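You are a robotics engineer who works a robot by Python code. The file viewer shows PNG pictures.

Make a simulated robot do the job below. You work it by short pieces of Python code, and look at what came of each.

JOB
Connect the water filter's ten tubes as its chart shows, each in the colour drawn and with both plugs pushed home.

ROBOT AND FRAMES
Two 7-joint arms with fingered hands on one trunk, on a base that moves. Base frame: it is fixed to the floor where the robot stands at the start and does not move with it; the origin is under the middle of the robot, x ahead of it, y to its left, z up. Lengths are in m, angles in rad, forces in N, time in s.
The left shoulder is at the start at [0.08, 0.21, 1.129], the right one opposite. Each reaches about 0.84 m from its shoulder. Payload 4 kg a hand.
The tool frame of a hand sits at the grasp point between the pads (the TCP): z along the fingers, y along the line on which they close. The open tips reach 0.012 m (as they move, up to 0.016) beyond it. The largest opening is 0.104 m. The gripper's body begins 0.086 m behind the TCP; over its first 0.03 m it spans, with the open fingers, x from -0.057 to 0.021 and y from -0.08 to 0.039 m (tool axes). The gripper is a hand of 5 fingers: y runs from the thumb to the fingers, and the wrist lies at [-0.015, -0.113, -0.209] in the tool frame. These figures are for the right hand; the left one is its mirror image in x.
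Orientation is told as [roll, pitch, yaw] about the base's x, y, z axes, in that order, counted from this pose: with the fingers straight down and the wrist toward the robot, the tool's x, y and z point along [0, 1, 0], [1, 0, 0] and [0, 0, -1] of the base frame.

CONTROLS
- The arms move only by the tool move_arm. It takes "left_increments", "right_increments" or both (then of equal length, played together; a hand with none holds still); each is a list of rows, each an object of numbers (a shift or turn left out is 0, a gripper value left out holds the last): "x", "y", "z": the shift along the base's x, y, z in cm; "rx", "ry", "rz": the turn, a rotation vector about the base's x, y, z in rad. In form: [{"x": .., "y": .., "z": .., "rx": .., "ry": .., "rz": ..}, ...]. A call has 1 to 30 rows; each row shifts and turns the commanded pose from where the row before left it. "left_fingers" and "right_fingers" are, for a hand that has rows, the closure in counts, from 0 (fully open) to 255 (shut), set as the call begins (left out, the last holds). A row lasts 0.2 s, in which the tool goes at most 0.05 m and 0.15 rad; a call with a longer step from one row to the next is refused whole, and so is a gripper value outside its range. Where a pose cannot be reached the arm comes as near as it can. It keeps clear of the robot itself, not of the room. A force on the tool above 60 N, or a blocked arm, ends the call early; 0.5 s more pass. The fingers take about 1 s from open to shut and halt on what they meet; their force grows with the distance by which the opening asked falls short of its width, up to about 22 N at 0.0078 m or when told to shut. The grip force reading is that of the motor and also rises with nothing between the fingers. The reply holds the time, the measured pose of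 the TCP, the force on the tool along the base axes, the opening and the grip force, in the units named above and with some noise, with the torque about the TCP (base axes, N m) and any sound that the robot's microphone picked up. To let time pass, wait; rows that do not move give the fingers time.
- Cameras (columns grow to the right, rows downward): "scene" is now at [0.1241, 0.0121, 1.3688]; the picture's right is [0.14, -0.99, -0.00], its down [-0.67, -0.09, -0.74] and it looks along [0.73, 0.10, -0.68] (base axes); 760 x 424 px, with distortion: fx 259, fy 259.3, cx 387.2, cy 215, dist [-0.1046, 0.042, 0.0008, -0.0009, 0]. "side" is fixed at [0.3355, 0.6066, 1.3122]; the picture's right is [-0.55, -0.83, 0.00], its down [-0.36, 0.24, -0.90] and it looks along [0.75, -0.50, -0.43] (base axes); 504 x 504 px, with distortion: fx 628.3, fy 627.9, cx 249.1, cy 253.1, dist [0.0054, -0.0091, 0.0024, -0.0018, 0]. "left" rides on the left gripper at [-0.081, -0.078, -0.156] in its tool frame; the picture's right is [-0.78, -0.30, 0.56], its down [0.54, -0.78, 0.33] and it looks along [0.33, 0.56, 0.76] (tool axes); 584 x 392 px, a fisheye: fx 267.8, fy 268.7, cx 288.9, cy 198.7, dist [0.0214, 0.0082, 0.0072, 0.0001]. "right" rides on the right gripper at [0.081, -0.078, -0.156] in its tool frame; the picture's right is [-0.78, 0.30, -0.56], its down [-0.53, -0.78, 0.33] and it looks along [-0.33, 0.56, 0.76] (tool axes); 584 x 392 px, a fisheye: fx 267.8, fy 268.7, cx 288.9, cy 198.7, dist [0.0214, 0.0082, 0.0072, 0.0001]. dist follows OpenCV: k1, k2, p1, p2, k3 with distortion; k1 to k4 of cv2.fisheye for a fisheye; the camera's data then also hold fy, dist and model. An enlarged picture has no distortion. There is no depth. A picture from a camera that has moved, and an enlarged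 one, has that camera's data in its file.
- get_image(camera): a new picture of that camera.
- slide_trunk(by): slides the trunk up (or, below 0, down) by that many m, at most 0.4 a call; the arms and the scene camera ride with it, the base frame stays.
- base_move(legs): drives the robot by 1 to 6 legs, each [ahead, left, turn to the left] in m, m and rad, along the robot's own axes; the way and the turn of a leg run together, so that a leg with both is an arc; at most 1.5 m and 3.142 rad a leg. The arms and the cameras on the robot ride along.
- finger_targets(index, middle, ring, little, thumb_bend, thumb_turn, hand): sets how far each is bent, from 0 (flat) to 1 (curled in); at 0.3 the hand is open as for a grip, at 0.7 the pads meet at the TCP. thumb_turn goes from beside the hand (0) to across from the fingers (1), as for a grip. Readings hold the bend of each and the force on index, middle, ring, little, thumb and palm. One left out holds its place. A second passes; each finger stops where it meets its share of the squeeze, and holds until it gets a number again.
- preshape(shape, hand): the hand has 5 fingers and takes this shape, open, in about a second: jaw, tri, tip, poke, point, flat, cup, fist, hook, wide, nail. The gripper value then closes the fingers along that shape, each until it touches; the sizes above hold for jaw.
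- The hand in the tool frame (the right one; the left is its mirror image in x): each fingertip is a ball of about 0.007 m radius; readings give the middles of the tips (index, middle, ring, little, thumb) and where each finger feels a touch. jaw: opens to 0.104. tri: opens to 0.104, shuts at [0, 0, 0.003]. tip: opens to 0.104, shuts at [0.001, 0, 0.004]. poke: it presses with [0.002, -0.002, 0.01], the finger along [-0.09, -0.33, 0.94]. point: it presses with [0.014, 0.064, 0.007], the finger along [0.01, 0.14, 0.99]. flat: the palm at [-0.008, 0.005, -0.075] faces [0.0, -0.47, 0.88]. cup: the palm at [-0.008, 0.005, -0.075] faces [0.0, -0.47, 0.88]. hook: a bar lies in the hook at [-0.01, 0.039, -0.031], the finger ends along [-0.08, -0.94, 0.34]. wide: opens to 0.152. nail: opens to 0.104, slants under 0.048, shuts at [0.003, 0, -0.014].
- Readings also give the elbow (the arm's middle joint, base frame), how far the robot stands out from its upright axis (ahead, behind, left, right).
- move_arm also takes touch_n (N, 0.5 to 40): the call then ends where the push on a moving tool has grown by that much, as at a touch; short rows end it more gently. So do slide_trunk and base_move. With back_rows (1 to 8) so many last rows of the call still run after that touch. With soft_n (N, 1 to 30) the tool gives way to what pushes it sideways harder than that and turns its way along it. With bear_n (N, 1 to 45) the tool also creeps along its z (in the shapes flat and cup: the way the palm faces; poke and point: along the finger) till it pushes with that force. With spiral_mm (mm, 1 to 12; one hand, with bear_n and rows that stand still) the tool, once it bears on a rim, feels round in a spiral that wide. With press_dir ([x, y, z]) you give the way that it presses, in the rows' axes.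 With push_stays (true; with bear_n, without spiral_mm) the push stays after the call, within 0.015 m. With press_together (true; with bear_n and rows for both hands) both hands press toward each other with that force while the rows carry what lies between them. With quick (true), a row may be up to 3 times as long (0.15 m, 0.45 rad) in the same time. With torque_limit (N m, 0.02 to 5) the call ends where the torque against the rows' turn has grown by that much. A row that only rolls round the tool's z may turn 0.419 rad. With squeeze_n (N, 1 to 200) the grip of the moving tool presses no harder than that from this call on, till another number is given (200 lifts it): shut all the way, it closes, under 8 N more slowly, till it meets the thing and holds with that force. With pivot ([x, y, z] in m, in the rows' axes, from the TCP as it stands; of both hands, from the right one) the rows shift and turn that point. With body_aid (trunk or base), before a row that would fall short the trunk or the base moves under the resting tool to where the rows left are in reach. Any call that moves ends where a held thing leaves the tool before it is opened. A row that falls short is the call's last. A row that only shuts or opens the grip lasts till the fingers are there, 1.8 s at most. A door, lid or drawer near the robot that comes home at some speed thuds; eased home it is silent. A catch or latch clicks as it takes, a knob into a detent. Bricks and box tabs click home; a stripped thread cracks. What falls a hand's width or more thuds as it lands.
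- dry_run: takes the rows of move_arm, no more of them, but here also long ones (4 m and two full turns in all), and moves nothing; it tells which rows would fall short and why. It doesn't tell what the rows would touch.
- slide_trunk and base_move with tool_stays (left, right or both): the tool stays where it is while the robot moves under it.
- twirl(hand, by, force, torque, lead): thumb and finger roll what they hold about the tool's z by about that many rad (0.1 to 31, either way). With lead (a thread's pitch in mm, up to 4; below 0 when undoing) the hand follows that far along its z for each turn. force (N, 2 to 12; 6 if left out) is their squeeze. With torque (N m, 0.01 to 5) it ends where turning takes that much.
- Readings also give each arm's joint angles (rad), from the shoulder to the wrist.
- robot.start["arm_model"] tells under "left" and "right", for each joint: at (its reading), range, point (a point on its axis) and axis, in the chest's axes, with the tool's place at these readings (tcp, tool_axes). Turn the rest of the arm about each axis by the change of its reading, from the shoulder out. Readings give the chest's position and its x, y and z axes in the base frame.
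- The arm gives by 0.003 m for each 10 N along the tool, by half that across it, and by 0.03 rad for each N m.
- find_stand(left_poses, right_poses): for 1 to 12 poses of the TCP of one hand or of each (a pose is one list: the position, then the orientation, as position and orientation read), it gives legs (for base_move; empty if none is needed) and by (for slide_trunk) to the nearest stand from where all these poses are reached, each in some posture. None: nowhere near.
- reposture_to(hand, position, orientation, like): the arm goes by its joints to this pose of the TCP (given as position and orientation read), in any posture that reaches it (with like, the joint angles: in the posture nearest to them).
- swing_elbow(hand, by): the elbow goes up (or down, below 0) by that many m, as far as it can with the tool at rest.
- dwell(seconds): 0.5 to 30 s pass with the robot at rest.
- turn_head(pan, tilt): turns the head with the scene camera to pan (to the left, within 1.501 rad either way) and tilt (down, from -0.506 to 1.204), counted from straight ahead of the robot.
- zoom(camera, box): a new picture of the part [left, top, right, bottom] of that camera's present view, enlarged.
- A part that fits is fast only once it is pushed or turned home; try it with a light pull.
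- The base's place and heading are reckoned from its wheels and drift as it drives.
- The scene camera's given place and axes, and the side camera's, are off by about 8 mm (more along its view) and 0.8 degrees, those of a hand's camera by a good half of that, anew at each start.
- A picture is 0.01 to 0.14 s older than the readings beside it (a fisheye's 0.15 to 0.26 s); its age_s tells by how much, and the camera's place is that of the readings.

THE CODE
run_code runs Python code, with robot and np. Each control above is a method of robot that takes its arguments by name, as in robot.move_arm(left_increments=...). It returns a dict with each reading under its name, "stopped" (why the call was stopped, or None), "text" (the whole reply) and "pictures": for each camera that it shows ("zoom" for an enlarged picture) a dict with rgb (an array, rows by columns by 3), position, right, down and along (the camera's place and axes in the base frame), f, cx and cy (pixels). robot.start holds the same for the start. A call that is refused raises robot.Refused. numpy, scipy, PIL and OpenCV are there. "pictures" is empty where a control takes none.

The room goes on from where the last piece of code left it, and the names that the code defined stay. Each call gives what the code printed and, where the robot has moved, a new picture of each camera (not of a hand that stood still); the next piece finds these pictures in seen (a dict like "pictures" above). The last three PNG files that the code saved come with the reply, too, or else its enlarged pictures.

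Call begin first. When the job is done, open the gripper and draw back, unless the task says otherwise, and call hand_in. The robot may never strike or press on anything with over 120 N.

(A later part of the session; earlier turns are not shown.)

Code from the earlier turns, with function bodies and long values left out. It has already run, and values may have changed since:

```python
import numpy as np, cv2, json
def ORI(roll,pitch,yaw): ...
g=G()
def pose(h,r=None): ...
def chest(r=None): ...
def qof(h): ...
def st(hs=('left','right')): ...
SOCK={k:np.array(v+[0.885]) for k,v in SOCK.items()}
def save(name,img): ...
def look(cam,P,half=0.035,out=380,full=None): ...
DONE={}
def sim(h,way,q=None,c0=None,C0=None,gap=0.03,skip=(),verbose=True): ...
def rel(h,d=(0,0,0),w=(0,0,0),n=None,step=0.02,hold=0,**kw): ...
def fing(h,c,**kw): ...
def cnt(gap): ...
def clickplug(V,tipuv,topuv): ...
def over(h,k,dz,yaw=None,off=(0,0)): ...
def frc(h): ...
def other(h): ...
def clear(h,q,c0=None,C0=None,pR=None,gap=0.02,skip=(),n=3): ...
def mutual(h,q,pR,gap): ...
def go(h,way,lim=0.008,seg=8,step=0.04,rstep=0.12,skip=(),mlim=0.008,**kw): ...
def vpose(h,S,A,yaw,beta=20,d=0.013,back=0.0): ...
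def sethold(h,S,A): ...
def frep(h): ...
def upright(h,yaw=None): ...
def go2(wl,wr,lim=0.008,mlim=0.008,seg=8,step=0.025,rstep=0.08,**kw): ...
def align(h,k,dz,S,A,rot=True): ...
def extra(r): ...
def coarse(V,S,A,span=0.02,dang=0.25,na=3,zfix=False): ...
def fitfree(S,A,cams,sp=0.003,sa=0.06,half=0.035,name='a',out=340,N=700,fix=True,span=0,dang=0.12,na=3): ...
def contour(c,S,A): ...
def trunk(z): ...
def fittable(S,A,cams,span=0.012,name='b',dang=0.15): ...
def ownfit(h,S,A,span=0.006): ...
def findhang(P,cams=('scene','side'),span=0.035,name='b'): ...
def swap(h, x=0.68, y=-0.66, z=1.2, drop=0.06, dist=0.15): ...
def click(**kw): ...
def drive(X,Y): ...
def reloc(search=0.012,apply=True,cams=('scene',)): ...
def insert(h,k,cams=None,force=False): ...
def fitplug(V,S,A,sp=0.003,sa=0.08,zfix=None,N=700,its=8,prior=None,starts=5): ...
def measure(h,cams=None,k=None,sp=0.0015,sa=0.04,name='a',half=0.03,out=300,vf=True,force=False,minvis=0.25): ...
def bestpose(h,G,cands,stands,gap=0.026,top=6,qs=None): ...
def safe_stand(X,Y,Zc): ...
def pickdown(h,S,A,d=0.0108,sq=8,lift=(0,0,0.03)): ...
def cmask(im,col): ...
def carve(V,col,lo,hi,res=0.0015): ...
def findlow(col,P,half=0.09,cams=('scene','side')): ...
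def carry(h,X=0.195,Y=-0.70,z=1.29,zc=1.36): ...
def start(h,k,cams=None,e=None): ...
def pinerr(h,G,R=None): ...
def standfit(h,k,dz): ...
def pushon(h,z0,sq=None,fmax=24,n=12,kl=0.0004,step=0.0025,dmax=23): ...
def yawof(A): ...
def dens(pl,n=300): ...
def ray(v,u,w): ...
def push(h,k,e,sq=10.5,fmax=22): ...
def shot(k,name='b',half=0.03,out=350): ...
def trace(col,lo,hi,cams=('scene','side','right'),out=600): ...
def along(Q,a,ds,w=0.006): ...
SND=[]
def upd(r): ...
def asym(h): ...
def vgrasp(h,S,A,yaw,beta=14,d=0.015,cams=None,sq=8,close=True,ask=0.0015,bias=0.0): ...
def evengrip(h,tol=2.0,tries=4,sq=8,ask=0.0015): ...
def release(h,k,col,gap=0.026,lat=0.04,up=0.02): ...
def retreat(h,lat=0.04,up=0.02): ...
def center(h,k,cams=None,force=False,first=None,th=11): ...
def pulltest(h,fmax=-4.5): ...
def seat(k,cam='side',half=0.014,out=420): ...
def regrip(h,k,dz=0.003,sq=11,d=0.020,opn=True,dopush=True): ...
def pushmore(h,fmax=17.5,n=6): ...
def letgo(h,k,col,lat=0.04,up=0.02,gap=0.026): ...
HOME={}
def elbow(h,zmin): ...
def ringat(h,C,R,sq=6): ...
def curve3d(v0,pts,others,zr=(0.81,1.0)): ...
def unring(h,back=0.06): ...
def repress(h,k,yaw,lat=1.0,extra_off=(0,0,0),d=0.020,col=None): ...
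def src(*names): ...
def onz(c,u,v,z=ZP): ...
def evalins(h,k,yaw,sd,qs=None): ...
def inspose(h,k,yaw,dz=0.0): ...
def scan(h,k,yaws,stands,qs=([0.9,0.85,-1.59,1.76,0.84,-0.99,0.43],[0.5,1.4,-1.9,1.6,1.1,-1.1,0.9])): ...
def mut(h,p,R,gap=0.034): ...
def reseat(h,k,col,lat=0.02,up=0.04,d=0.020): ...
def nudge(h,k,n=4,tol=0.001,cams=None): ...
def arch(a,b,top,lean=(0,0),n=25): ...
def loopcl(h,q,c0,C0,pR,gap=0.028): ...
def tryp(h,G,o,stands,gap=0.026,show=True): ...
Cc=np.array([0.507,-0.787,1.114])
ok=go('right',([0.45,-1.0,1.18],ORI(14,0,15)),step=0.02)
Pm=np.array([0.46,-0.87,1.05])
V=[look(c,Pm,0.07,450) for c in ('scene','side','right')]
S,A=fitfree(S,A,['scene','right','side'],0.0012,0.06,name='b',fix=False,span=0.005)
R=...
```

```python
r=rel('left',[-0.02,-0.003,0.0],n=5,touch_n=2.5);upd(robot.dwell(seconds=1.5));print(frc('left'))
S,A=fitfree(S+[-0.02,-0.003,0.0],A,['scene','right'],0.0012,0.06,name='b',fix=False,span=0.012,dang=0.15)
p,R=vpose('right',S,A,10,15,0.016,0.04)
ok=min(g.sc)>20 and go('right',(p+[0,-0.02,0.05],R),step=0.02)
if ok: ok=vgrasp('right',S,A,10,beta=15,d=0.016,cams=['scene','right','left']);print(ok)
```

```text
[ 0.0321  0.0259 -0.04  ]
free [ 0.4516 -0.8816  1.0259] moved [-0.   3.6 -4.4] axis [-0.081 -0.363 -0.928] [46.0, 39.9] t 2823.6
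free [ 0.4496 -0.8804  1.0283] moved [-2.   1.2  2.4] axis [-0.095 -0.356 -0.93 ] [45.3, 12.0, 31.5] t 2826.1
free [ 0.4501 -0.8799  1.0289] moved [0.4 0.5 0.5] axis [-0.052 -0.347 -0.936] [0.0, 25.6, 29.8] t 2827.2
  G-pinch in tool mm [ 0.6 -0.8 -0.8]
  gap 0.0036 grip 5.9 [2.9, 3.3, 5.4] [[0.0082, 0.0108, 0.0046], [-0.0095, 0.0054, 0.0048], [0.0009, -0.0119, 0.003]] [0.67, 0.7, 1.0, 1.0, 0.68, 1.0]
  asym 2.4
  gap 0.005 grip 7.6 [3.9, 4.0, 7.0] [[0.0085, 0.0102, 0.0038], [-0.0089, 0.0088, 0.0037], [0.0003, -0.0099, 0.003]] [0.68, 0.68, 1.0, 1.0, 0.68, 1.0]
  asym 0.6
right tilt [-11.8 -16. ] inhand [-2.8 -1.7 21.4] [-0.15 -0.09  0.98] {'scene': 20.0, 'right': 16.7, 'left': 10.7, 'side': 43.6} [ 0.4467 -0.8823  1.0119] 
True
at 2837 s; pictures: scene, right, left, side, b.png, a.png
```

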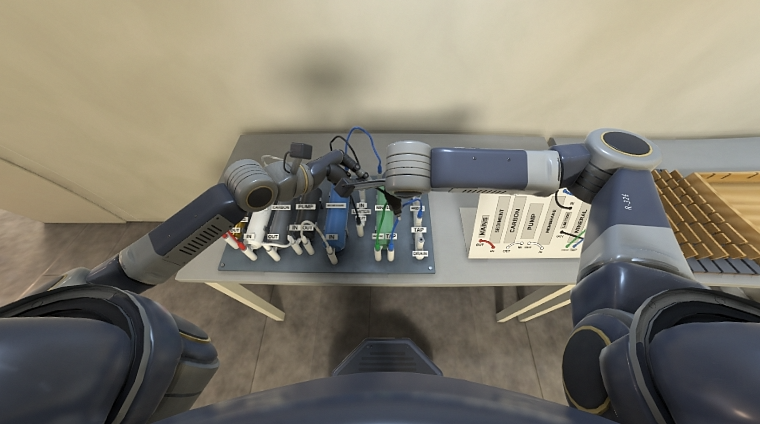

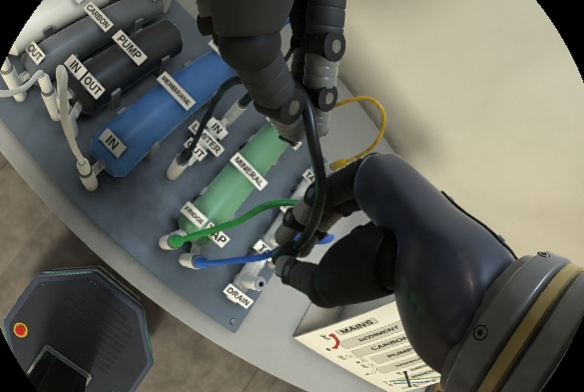

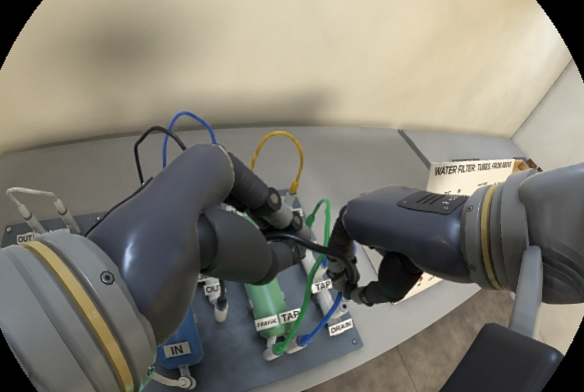

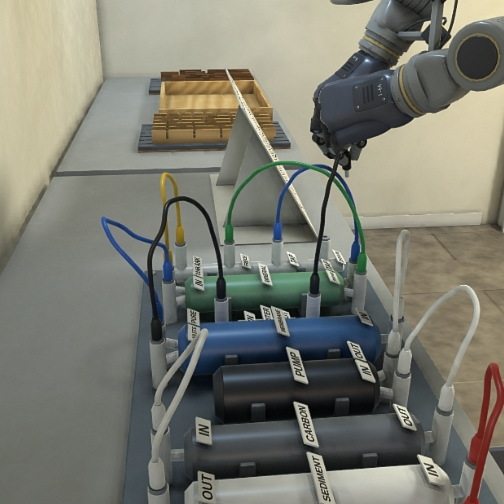

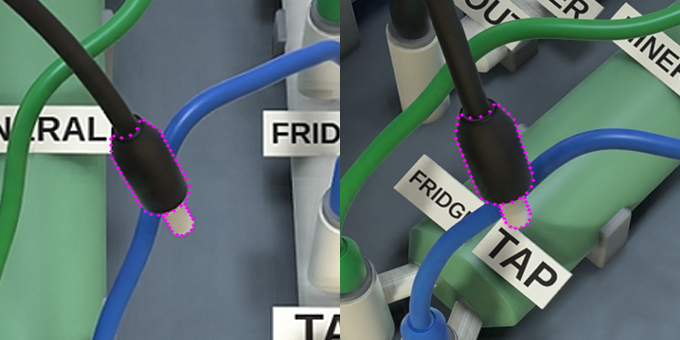

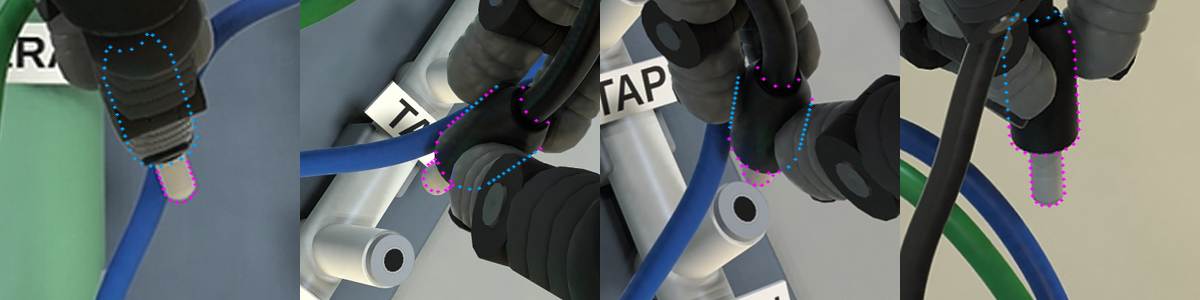

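```python
rel('left',[0,0,-0.008],n=2)
ok=unring('left');frep('left');frep('right');print(ok,frc('left'))
if ok: ok=go('left',([0.44,-0.74,1.15],ORI(-35,0,-10)),step=0.02,touch_n=3)
sim('right',[over('right','DRAIN',0.11,0,off=(-0.02,-0.005)),over('right','DRAIN',0.04,-6,off=(-0.01,-0.003)),over('right','DRAIN',-0.025,-6)],skip=('DRAIN',))
if ok: ok=go('right',[over('right','DRAIN',0.11,0,off=(-0.02,-0.005)),over('right','DRAIN',0.035,-6,off=(-0.008,-0.003))],step=0.01,rstep=0.06,touch_n=3)
frep('right');print(ok,frc('right'))
measure('right',k='DRAIN',sp=0.002,sa=0.08)
```

```text
gap 0.0342 grip 0.0 [0.0, 0.1, 0.0] [[-0.0074, 0.0252, 0.0046], [0.0085, 0.0253, 0.0039], [0.0005, -0.0266, 0.0035]] [0.56, 0.56, 0.95, 0.96, 0.58, 1.0]
  gap 0.0039 grip 7.7 [4.5, 3.9, 7.3] [[0.0085, 0.0102, 0.0038], [-0.0089, 0.0088, 0.0037], [-0.0005, -0.0089, 0.003]] [0.67, 0.68, 1.0, 1.0, 0.69, 1.0]
True [-0.2792 -0.3494 -0.1   ]
r [ 0.438 -0.955  1.033] ok [ 0.87  1.3  -1.89  2.22  0.43 -1.29  1.6 ] elb [ 0.28 -1.3   1.24] [('tips-plug', 0.12), ('hand-chart', 0.13), ('hand-plug', 0.138)]
r [ 0.448 -0.953  0.963] ok [ 0.83  1.13 -2.06  2.06  0.19 -1.28  1.74] elb [ 0.28 -1.28  1.2 ] [('tips-plug', 0.07), ('tips-cart', 0.079), ('hand-plug', 0.083)]
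r [ 0.458 -0.95   0.898] ok [ 0.81  1.03 -2.16  1.87  0.05 -1.15  1.8 ] elb [ 0.27 -1.27  1.17] [('tips-cart', 0.014), ('hand-cart', 0.035), ('tips-plug', 0.04)]
  gap 0.0032 grip 7.5 [3.6, 4.0, 6.8] [[0.0085, 0.0102, 0.0038], [-0.0089, 0.0088, 0.0037], [-0.0004, -0.01, 0.0023]] [0.68, 0.69, 1.0, 1.0, 0.69, 1.0]
True [-0.2235  0.0069  0.2   ]
right tilt [0.6 1.7] inhand [-1.3 -1.9 19.4] [-0.12 -0.08  0.99] {'right': 22.1, 'left': 9.6, 'side': 40.1} ('tip-hole mm', array([-9. , -1.5, 35.2]))
at 2852 s; pictures: scene, right, left, side, a.png
```

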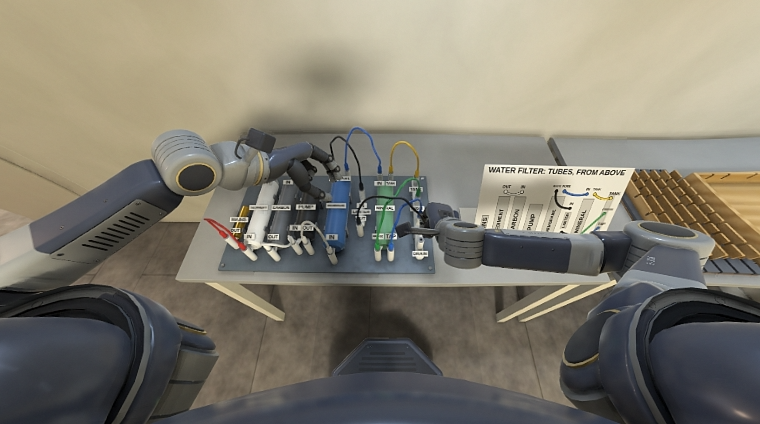

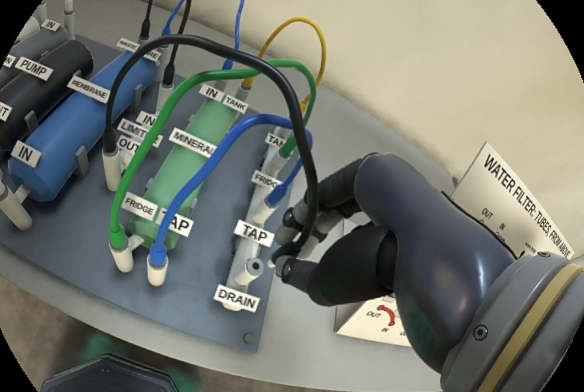

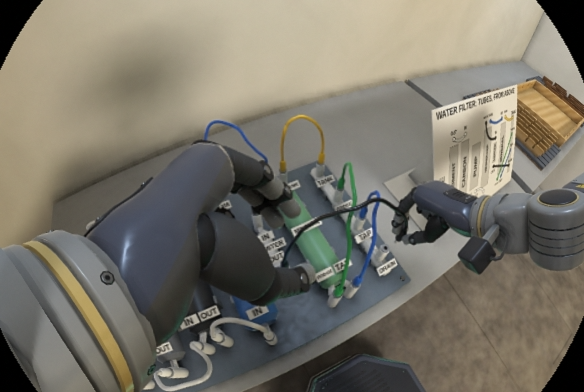

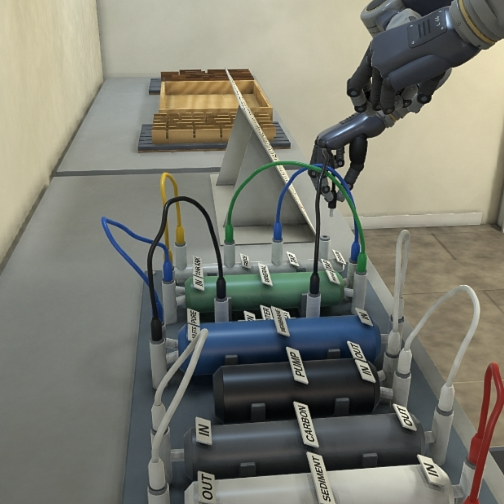

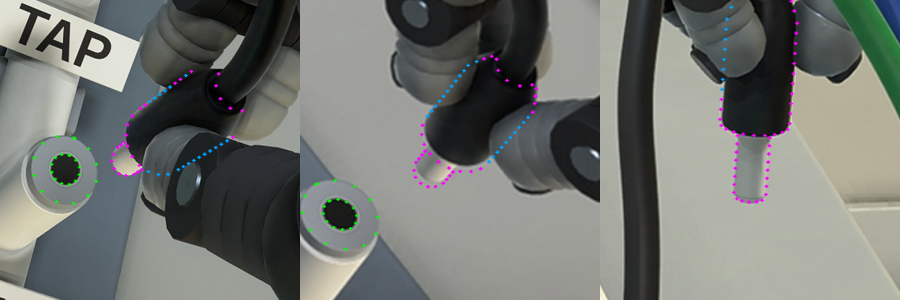

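```python
ok=go('right',[over('right','DRAIN',0.02),over('right','DRAIN',0.009)],step=0.008,lim=0.002,touch_n=3)
e=center('right','DRAIN') if ok else None
if ok and e is None: e=nudge('right','DRAIN')
print(e,frc('right'))
ok=False
if e is not None:
    ok=push('right','DRAIN',e);print(ok)
    if ok: pushmore('right',fmax=16.5,n=3)
shot('DRAIN')
```

```text
right no holes
right tilt [-0.7 -1.2] inhand [-1.8 -1.6 18.4] [-0.14 -0.09  0.99] {'right': 23.5, 'left': 16.2, 'side': 38.7} ('tip-hole mm', array([ 1.7, -1.6,  8.9]))  ri[-1.1  1.7] le[-0.8 -0.7] si[0.2 0.4]
right no holes
right tilt [0.  0.2] inhand [-1.2 -1.4 19. ] [-0.14 -0.09  0.99] {'right': 24.0, 'left': 23.1, 'side': 39.3} ('tip-hole mm', array([-1.1,  0.7,  2.9]))  ri[-1.5  0.5] le[-0.1 -0.2] si[0.3 0.3]
right no holes
right tilt [0.1 0.3] inhand [-0.5 -0.8 18.7] [-0.14 -0.09  0.99] {'right': 25.2, 'left': 22.9, 'side': 36.8} ('tip-hole mm', array([ 0.2, -1. ,  3.3]))  ri[-0.1  1.3] le[ 0.1 -0.1] si[0.3 0.4]
[ 0.0002 -0.001   0.0033] [ 0.2166 -0.2304  0.5   ]
  in 6.7 [-0.1 -0.3  4.1]
  gap 0.0033 grip 10.6 [5.3, 4.9, 9.6] [[0.0091, 0.009, 0.0039], [-0.0085, 0.0075, 0.0046], [-0.0004, -0.01, 0.0023]] [0.68, 0.69, 1.0, 1.0, 0.69, 1.0]
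  >> heard: snap
  push 8.2:3.3(0,0) 10.8:4.9(0,-0) 11.9:6.7(-0,0) 13.2:9.3(-1,-1) 15.8:11.7(-1,-0) 17.9:11.3(-0,-1) 20.4:10.6(-1,-1) SNAP [-1.3 -1.1 10.6]
  gap 0.0058 grip 10.5 [7.6, 7.7, 11.0] [[0.0106, 0.0092, 0.0029], [-0.009, 0.008, 0.0025], [0.0005, -0.009, 0.0026]] [0.7, 0.7, 1.0, 1.0, 0.68, 1.0]
True
  more -2.2:12.4 -3.4:14.0 -5.9:13.8
  gap 0.0058 grip 9.8 [7.9, 7.8, 11.7] [[0.0106, 0.0092, 0.0029], [-0.009, 0.008, 0.0025], [0.0008, -0.0096, 0.0027]] [0.7, 0.7, 1.0, 1.0, 0.68, 1.0]
at 2867 s; pictures: scene, right, side, a.png, b.png
```

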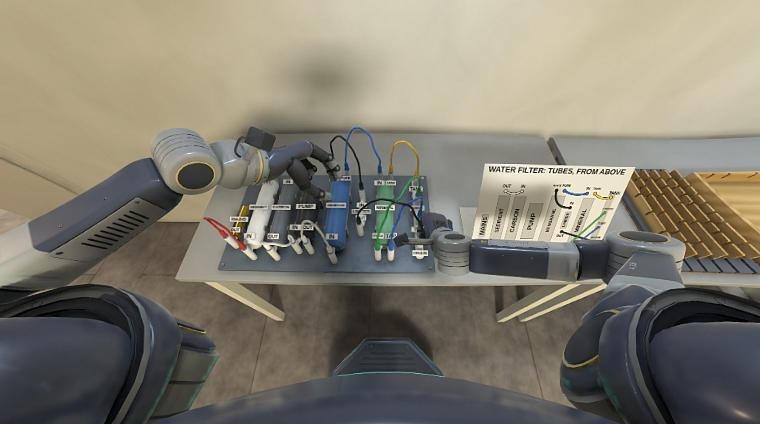

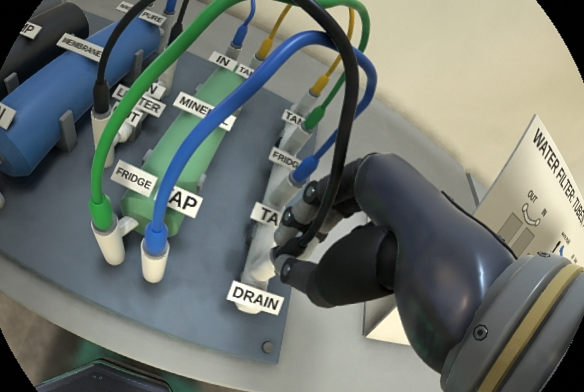

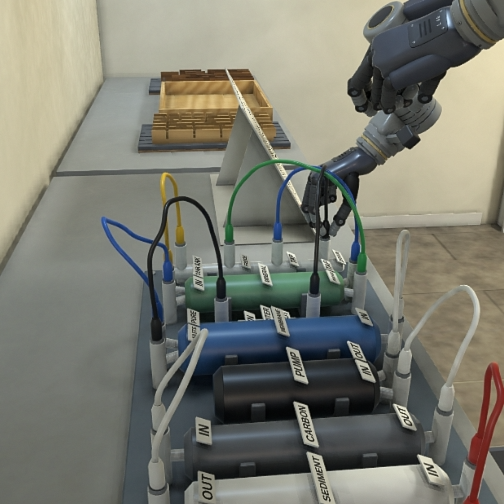

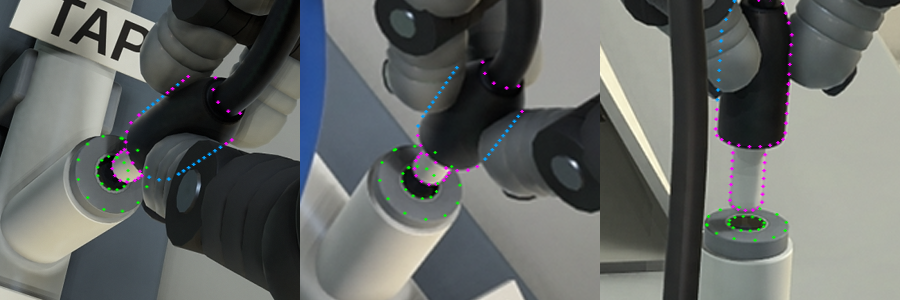

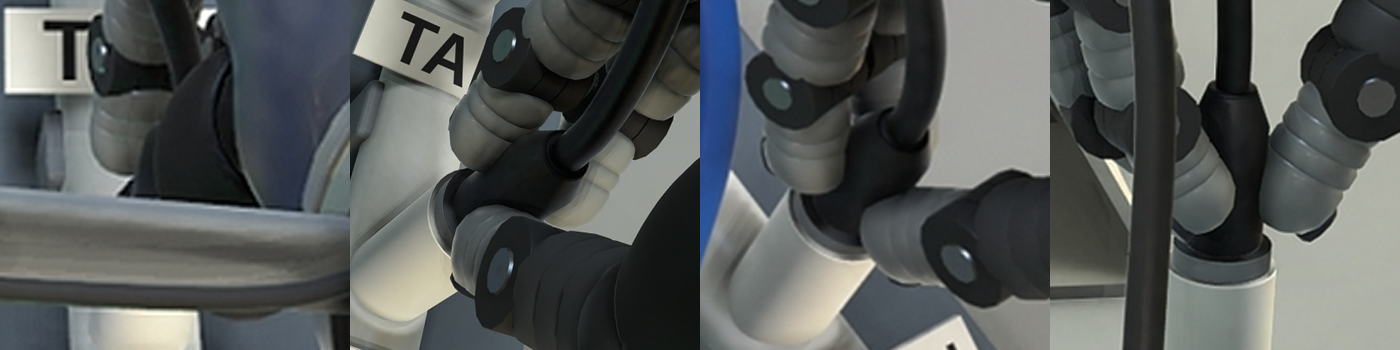

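```python
ok=reseat('right','DRAIN','black',lat=0.03,up=0.04);print(ok)
if ok: ok=go('right',[(pose('right')[0]+[-0.02,-0.02,0.08],None),([0.42,-1.03,1.16],ORI(10,0,5))],step=0.02,touch_n=4)
print(ok,len(DONE),sorted(set(SOCK)-set(HOME)))
```

```text
right no holes
  G-pinch in tool mm [ 2.6  4.1 -8.1]
right no holes
  G-pinch in tool mm [-0.1  1.7  0.4]
  gap 0.0041 grip 8.9 [2.6, 4.5, 7.7] [[0.0084, 0.0061, 0.0037], [-0.0081, 0.0074, 0.0039], [-0.0007, -0.0117, 0.0027]] [0.71, 0.7, 1.0, 1.0, 0.67, 1.0]
   [-1.7 -0.6  0.3]
  more 10.0:9.4 9.3:11.4 9.0:15.2 7.7:18.0
  gap 0.0048 grip 11.8 [10.3, 10.7, 16.2] [[0.0091, 0.0065, 0.0036], [-0.0087, 0.0072, 0.0042], [0.0011, -0.0114, 0.0021]] [0.7, 0.7, 1.0, 1.0, 0.66, 1.0]
True
True 20 []
at 2894 s; pictures: scene, right, side, a.png, c.png
```

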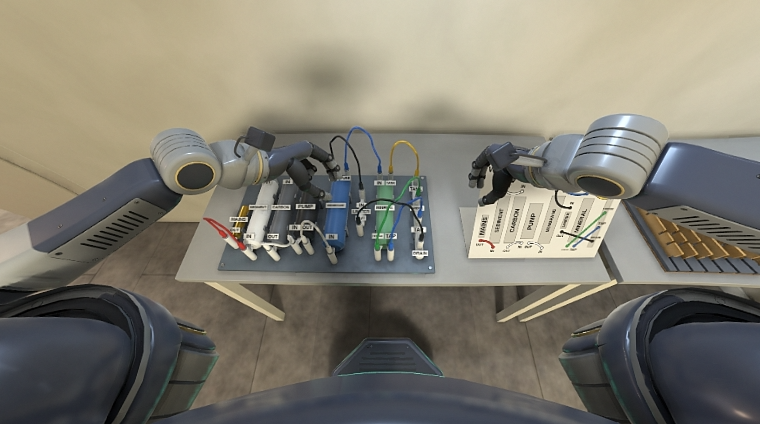

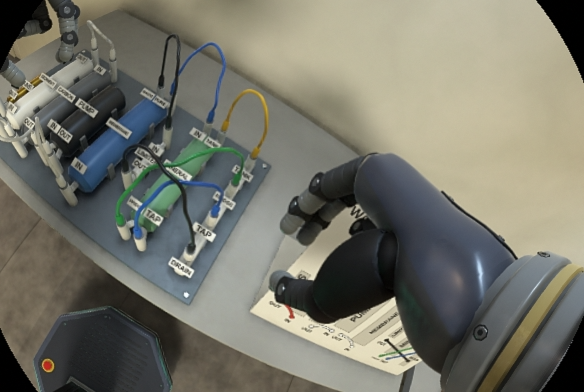

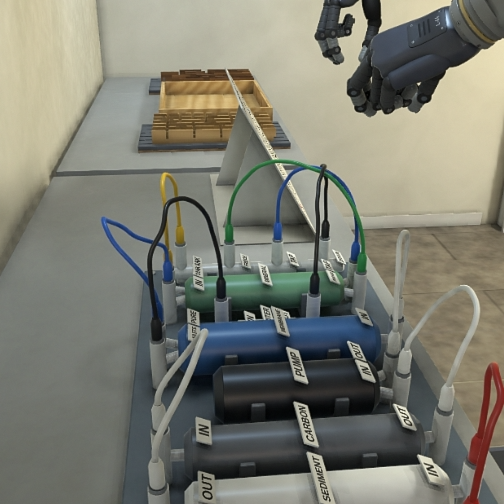

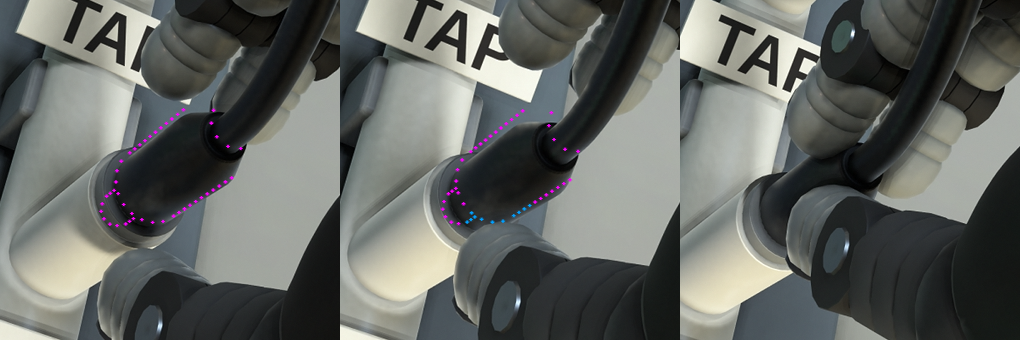

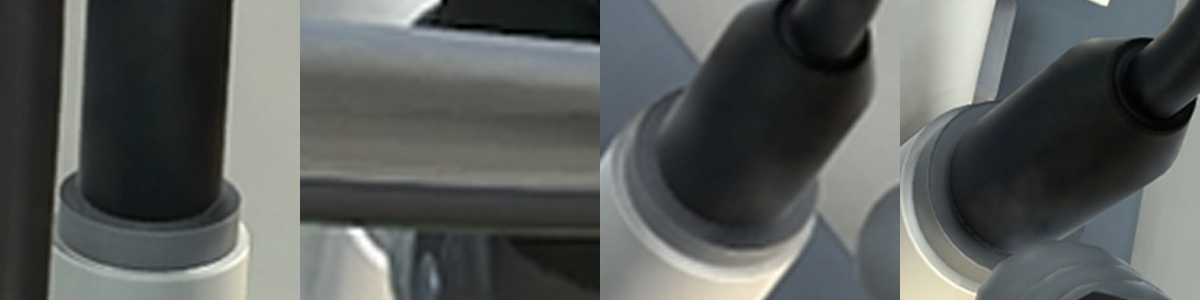

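```python
ok=go2(([0.42,-0.52,1.22],ORI(-10,0,-5)),([0.42,-1.19,1.22],ORI(10,0,5)))
print(ok,safe_stand(-0.16,-0.66,1.32))
if ok and safe_stand(-0.16,-0.66,1.32):
    drive(-0.16,-0.86);drive(-0.16,-0.66)
    print(safe_stand(-0.16,-0.66,0.98))
    if safe_stand(-0.16,-0.66,0.98): trunk(0.98)
    upd(robot.turn_head(pan=0.0,tilt=0.55))
order=['mainO','sedI','carO','pumI','pumO','memI','limO','minF','minT','DRAIN','sedO','carI','memW','memP','limI','minI','minK','TANK','FRIDGE','TAP']
def sheet(cam,ks,half=0.02,out=300):
    ims=[]
    for k in ks:
        im=np.ascontiguousarray(look(cam,SOCK[k]+[0,0,0.005],half,out)['rgb']);cv2.putText(im,k,(4,20),cv2.FONT_HERSHEY_SIMPLEX,0.65,(255,0,255),2);ims.append(im)
    return np.vstack([np.hstack(ims[i:i+5]) for i in range(0,len(ims),5)])
save('a',sheet('scene',order[:10]));save('b',sheet('scene',order[10:]))
```

```text
True True
robot [-0.1645 -0.8649  0.    ] 0.24
robot [-0.1609 -0.6633  0.    ] -0.11
True
at 2908 s; pictures: scene, right, left, side, a.png, b.png
```

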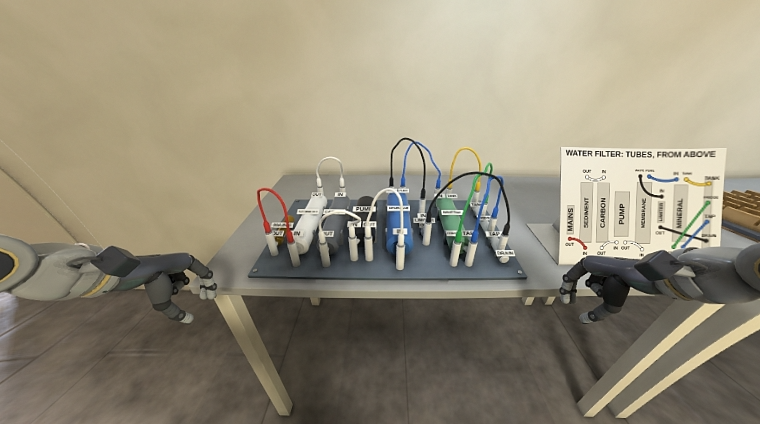

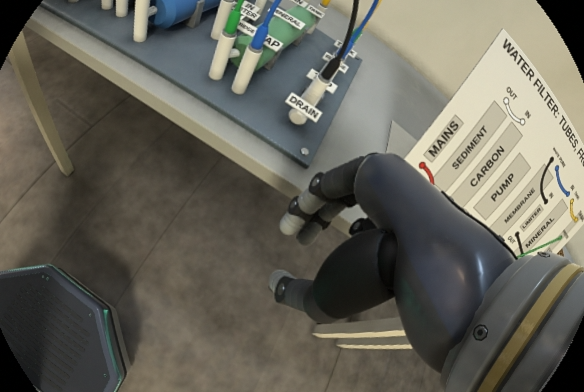

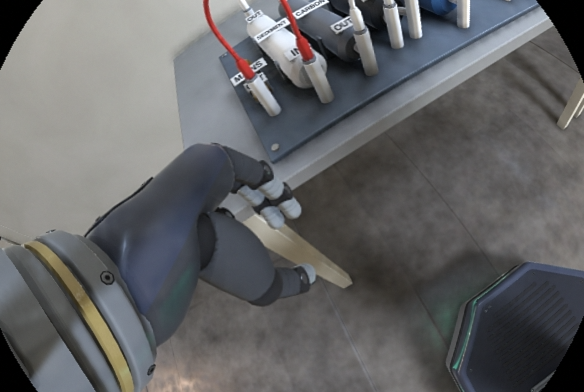

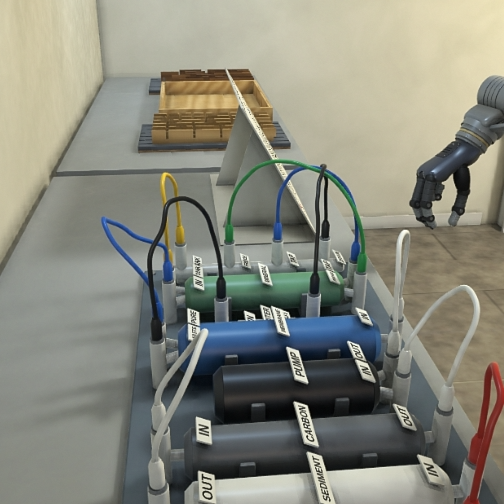

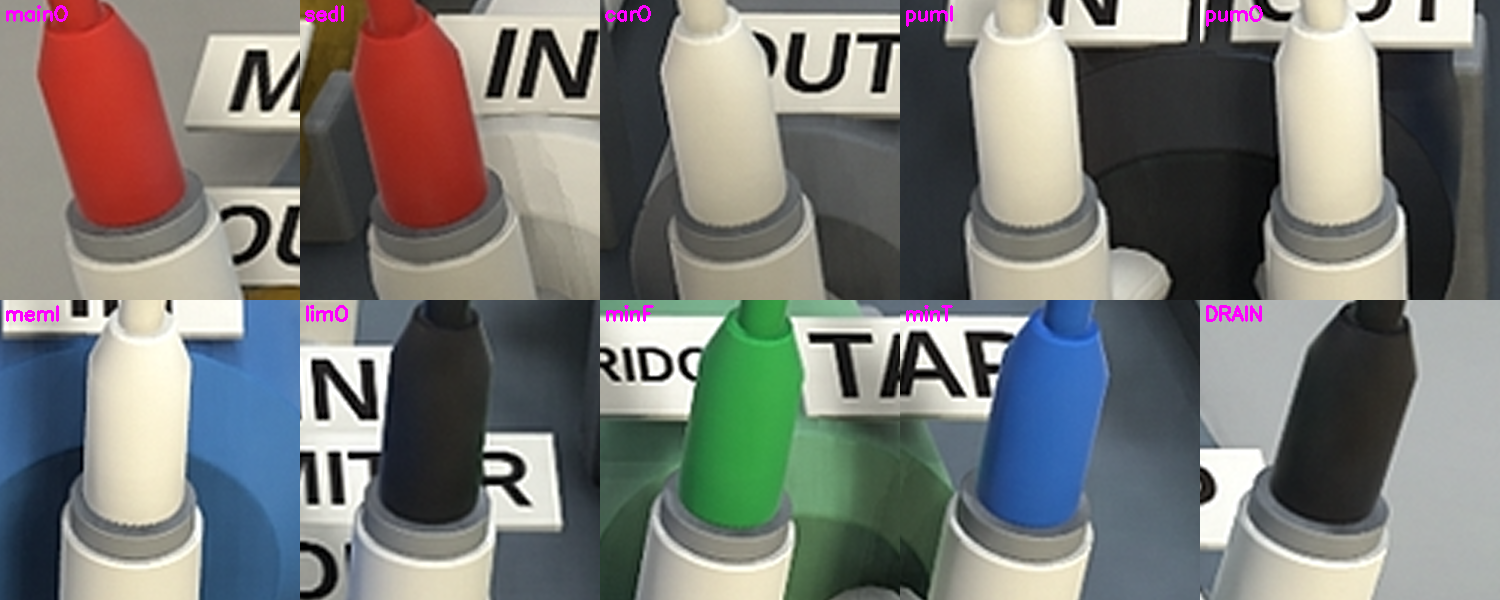

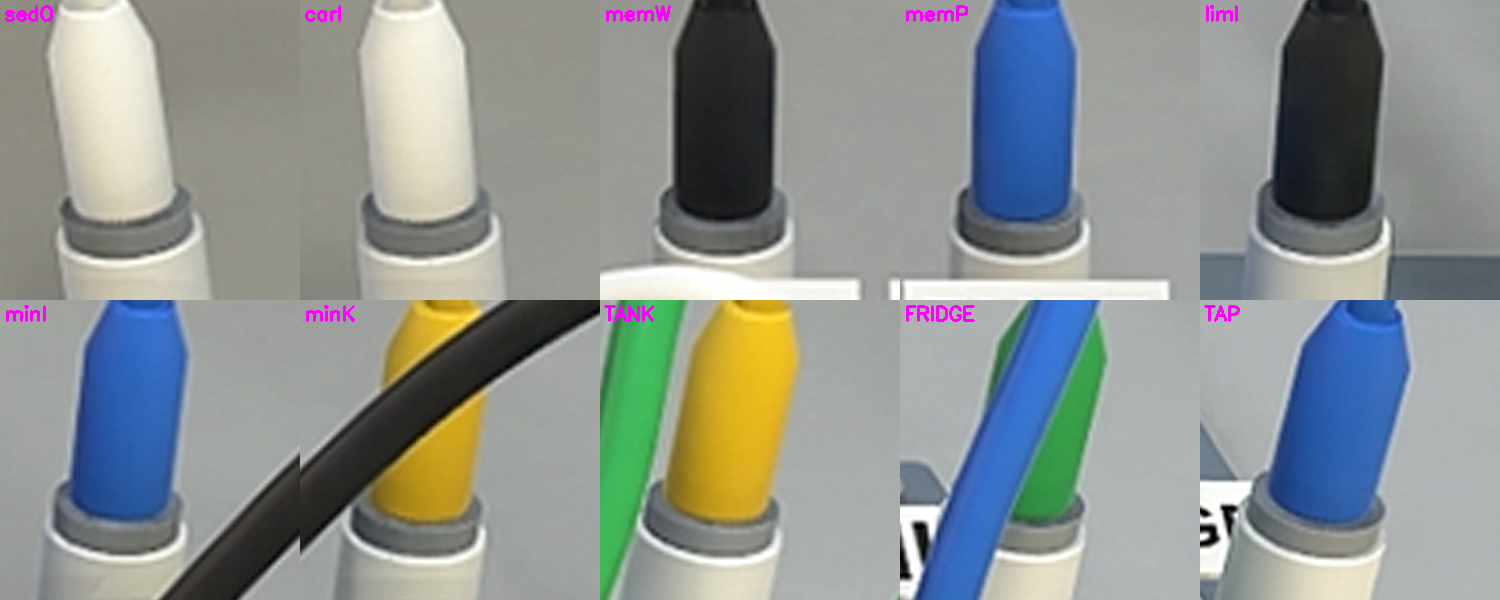

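```python
trunk(1.30)
for h in ('left','right'):
    upd(robot.preshape(shape='jaw',hand=h));fing(h,0)
upd(robot.turn_head(pan=-0.25,tilt=0.8));upd(robot.dwell(seconds=5))
save('a',look('scene',[0.56,-0.66,0.92],0.38,1000)['rgb'][200:800])
save('b',look('scene',[0.50,-1.315,0.935],0.25,900)['rgb'][170:730])
st('left');st('right');print([ (h,clear(h,qof(h),gap=0.1,n=1)) for h in ('left','right')]);print(SND[-8:])
```

```text
L [ 0.2372 -0.3264  1.2049] [-10.1   0.2  -4.9] F [0.2 0.5 0.3] gap 0.0954 grip 0.1 q [ 1.69  1.6  -1.14  1.97  1.77 -1.29  0.3 ] elb [-0.13 -0.16  1.3 ]
R [ 0.2399 -0.9982  1.2   ] [9.9 0.1 5.4] F [ 0.2 -0.7  1.4] gap 0.1028 grip 0.0 q [ 1.68  1.6  -1.15  1.97  1.76 -1.28  0.3 ] elb [-0.13 -1.17  1.3 ]
[('left', [(0.326, 'tips', 'plug')]), ('right', [(0.306, 'tips', 'fin')])]
[(2233.0, 'heard: snap'), (2314.9, 'heard: snap'), (2397.0, 'heard: snap'), (2499.7, 'heard: snap'), (2575.8, 'heard: snap'), (2673.2, 'heard: thud, thud'), (2785.2, 'heard: snap'), (2864.6, 'heard: snap')]
at 2926 s; pictures: scene, right, left, side, a.png, b.png
```

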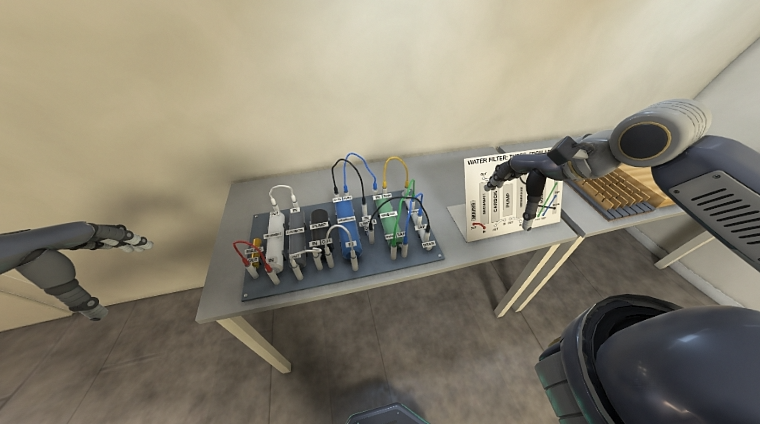

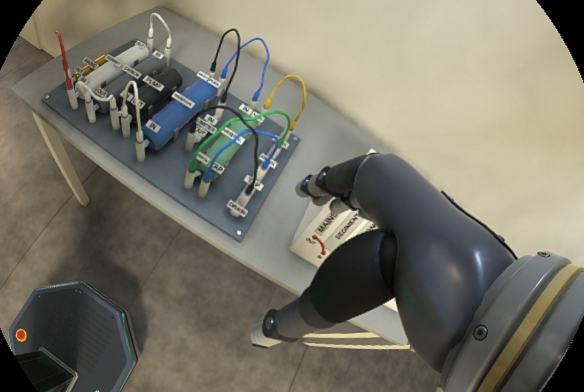

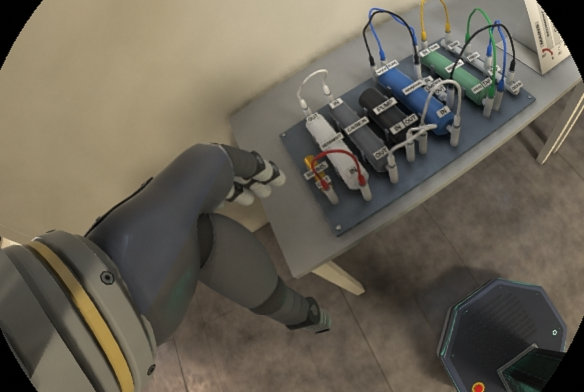

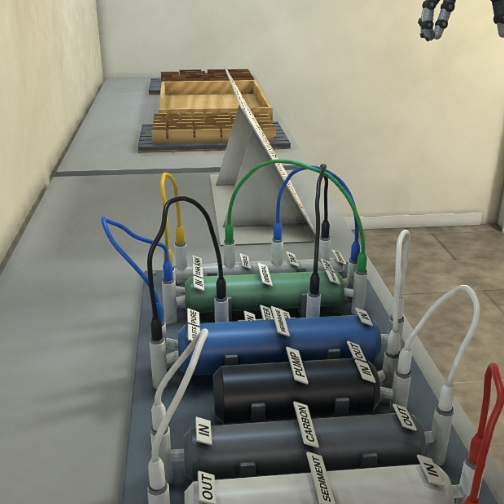

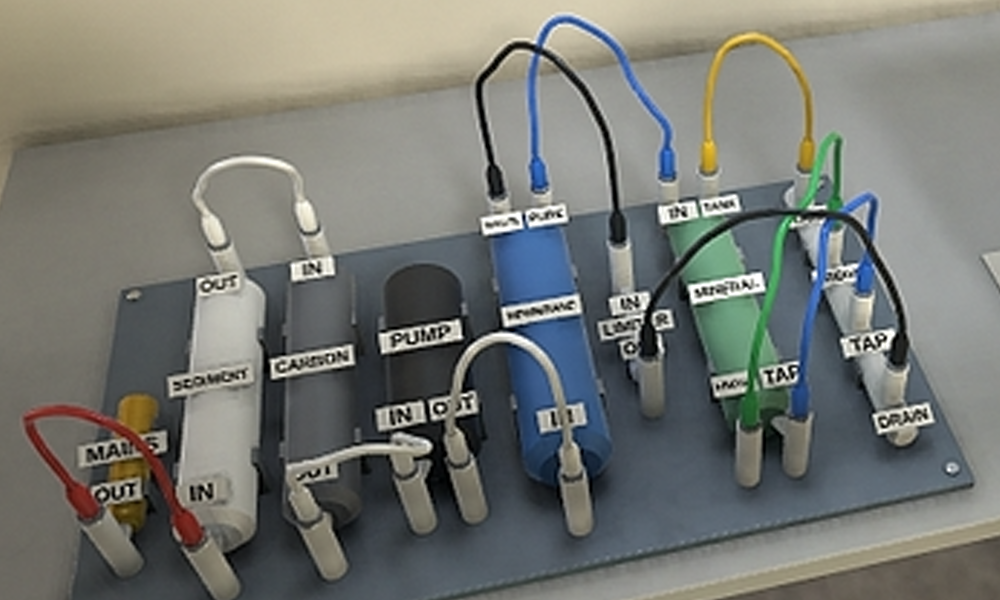

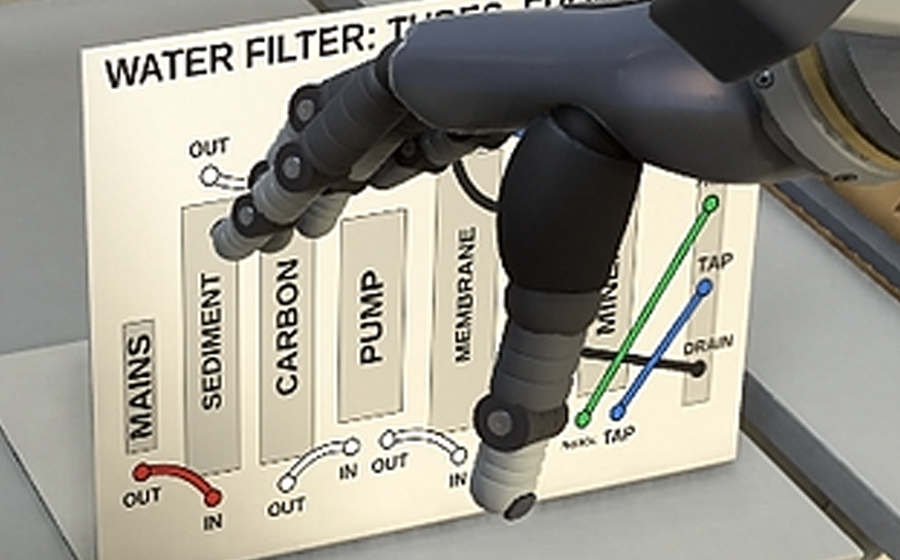

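Request:
hand_in()

```text
Handed in.
```

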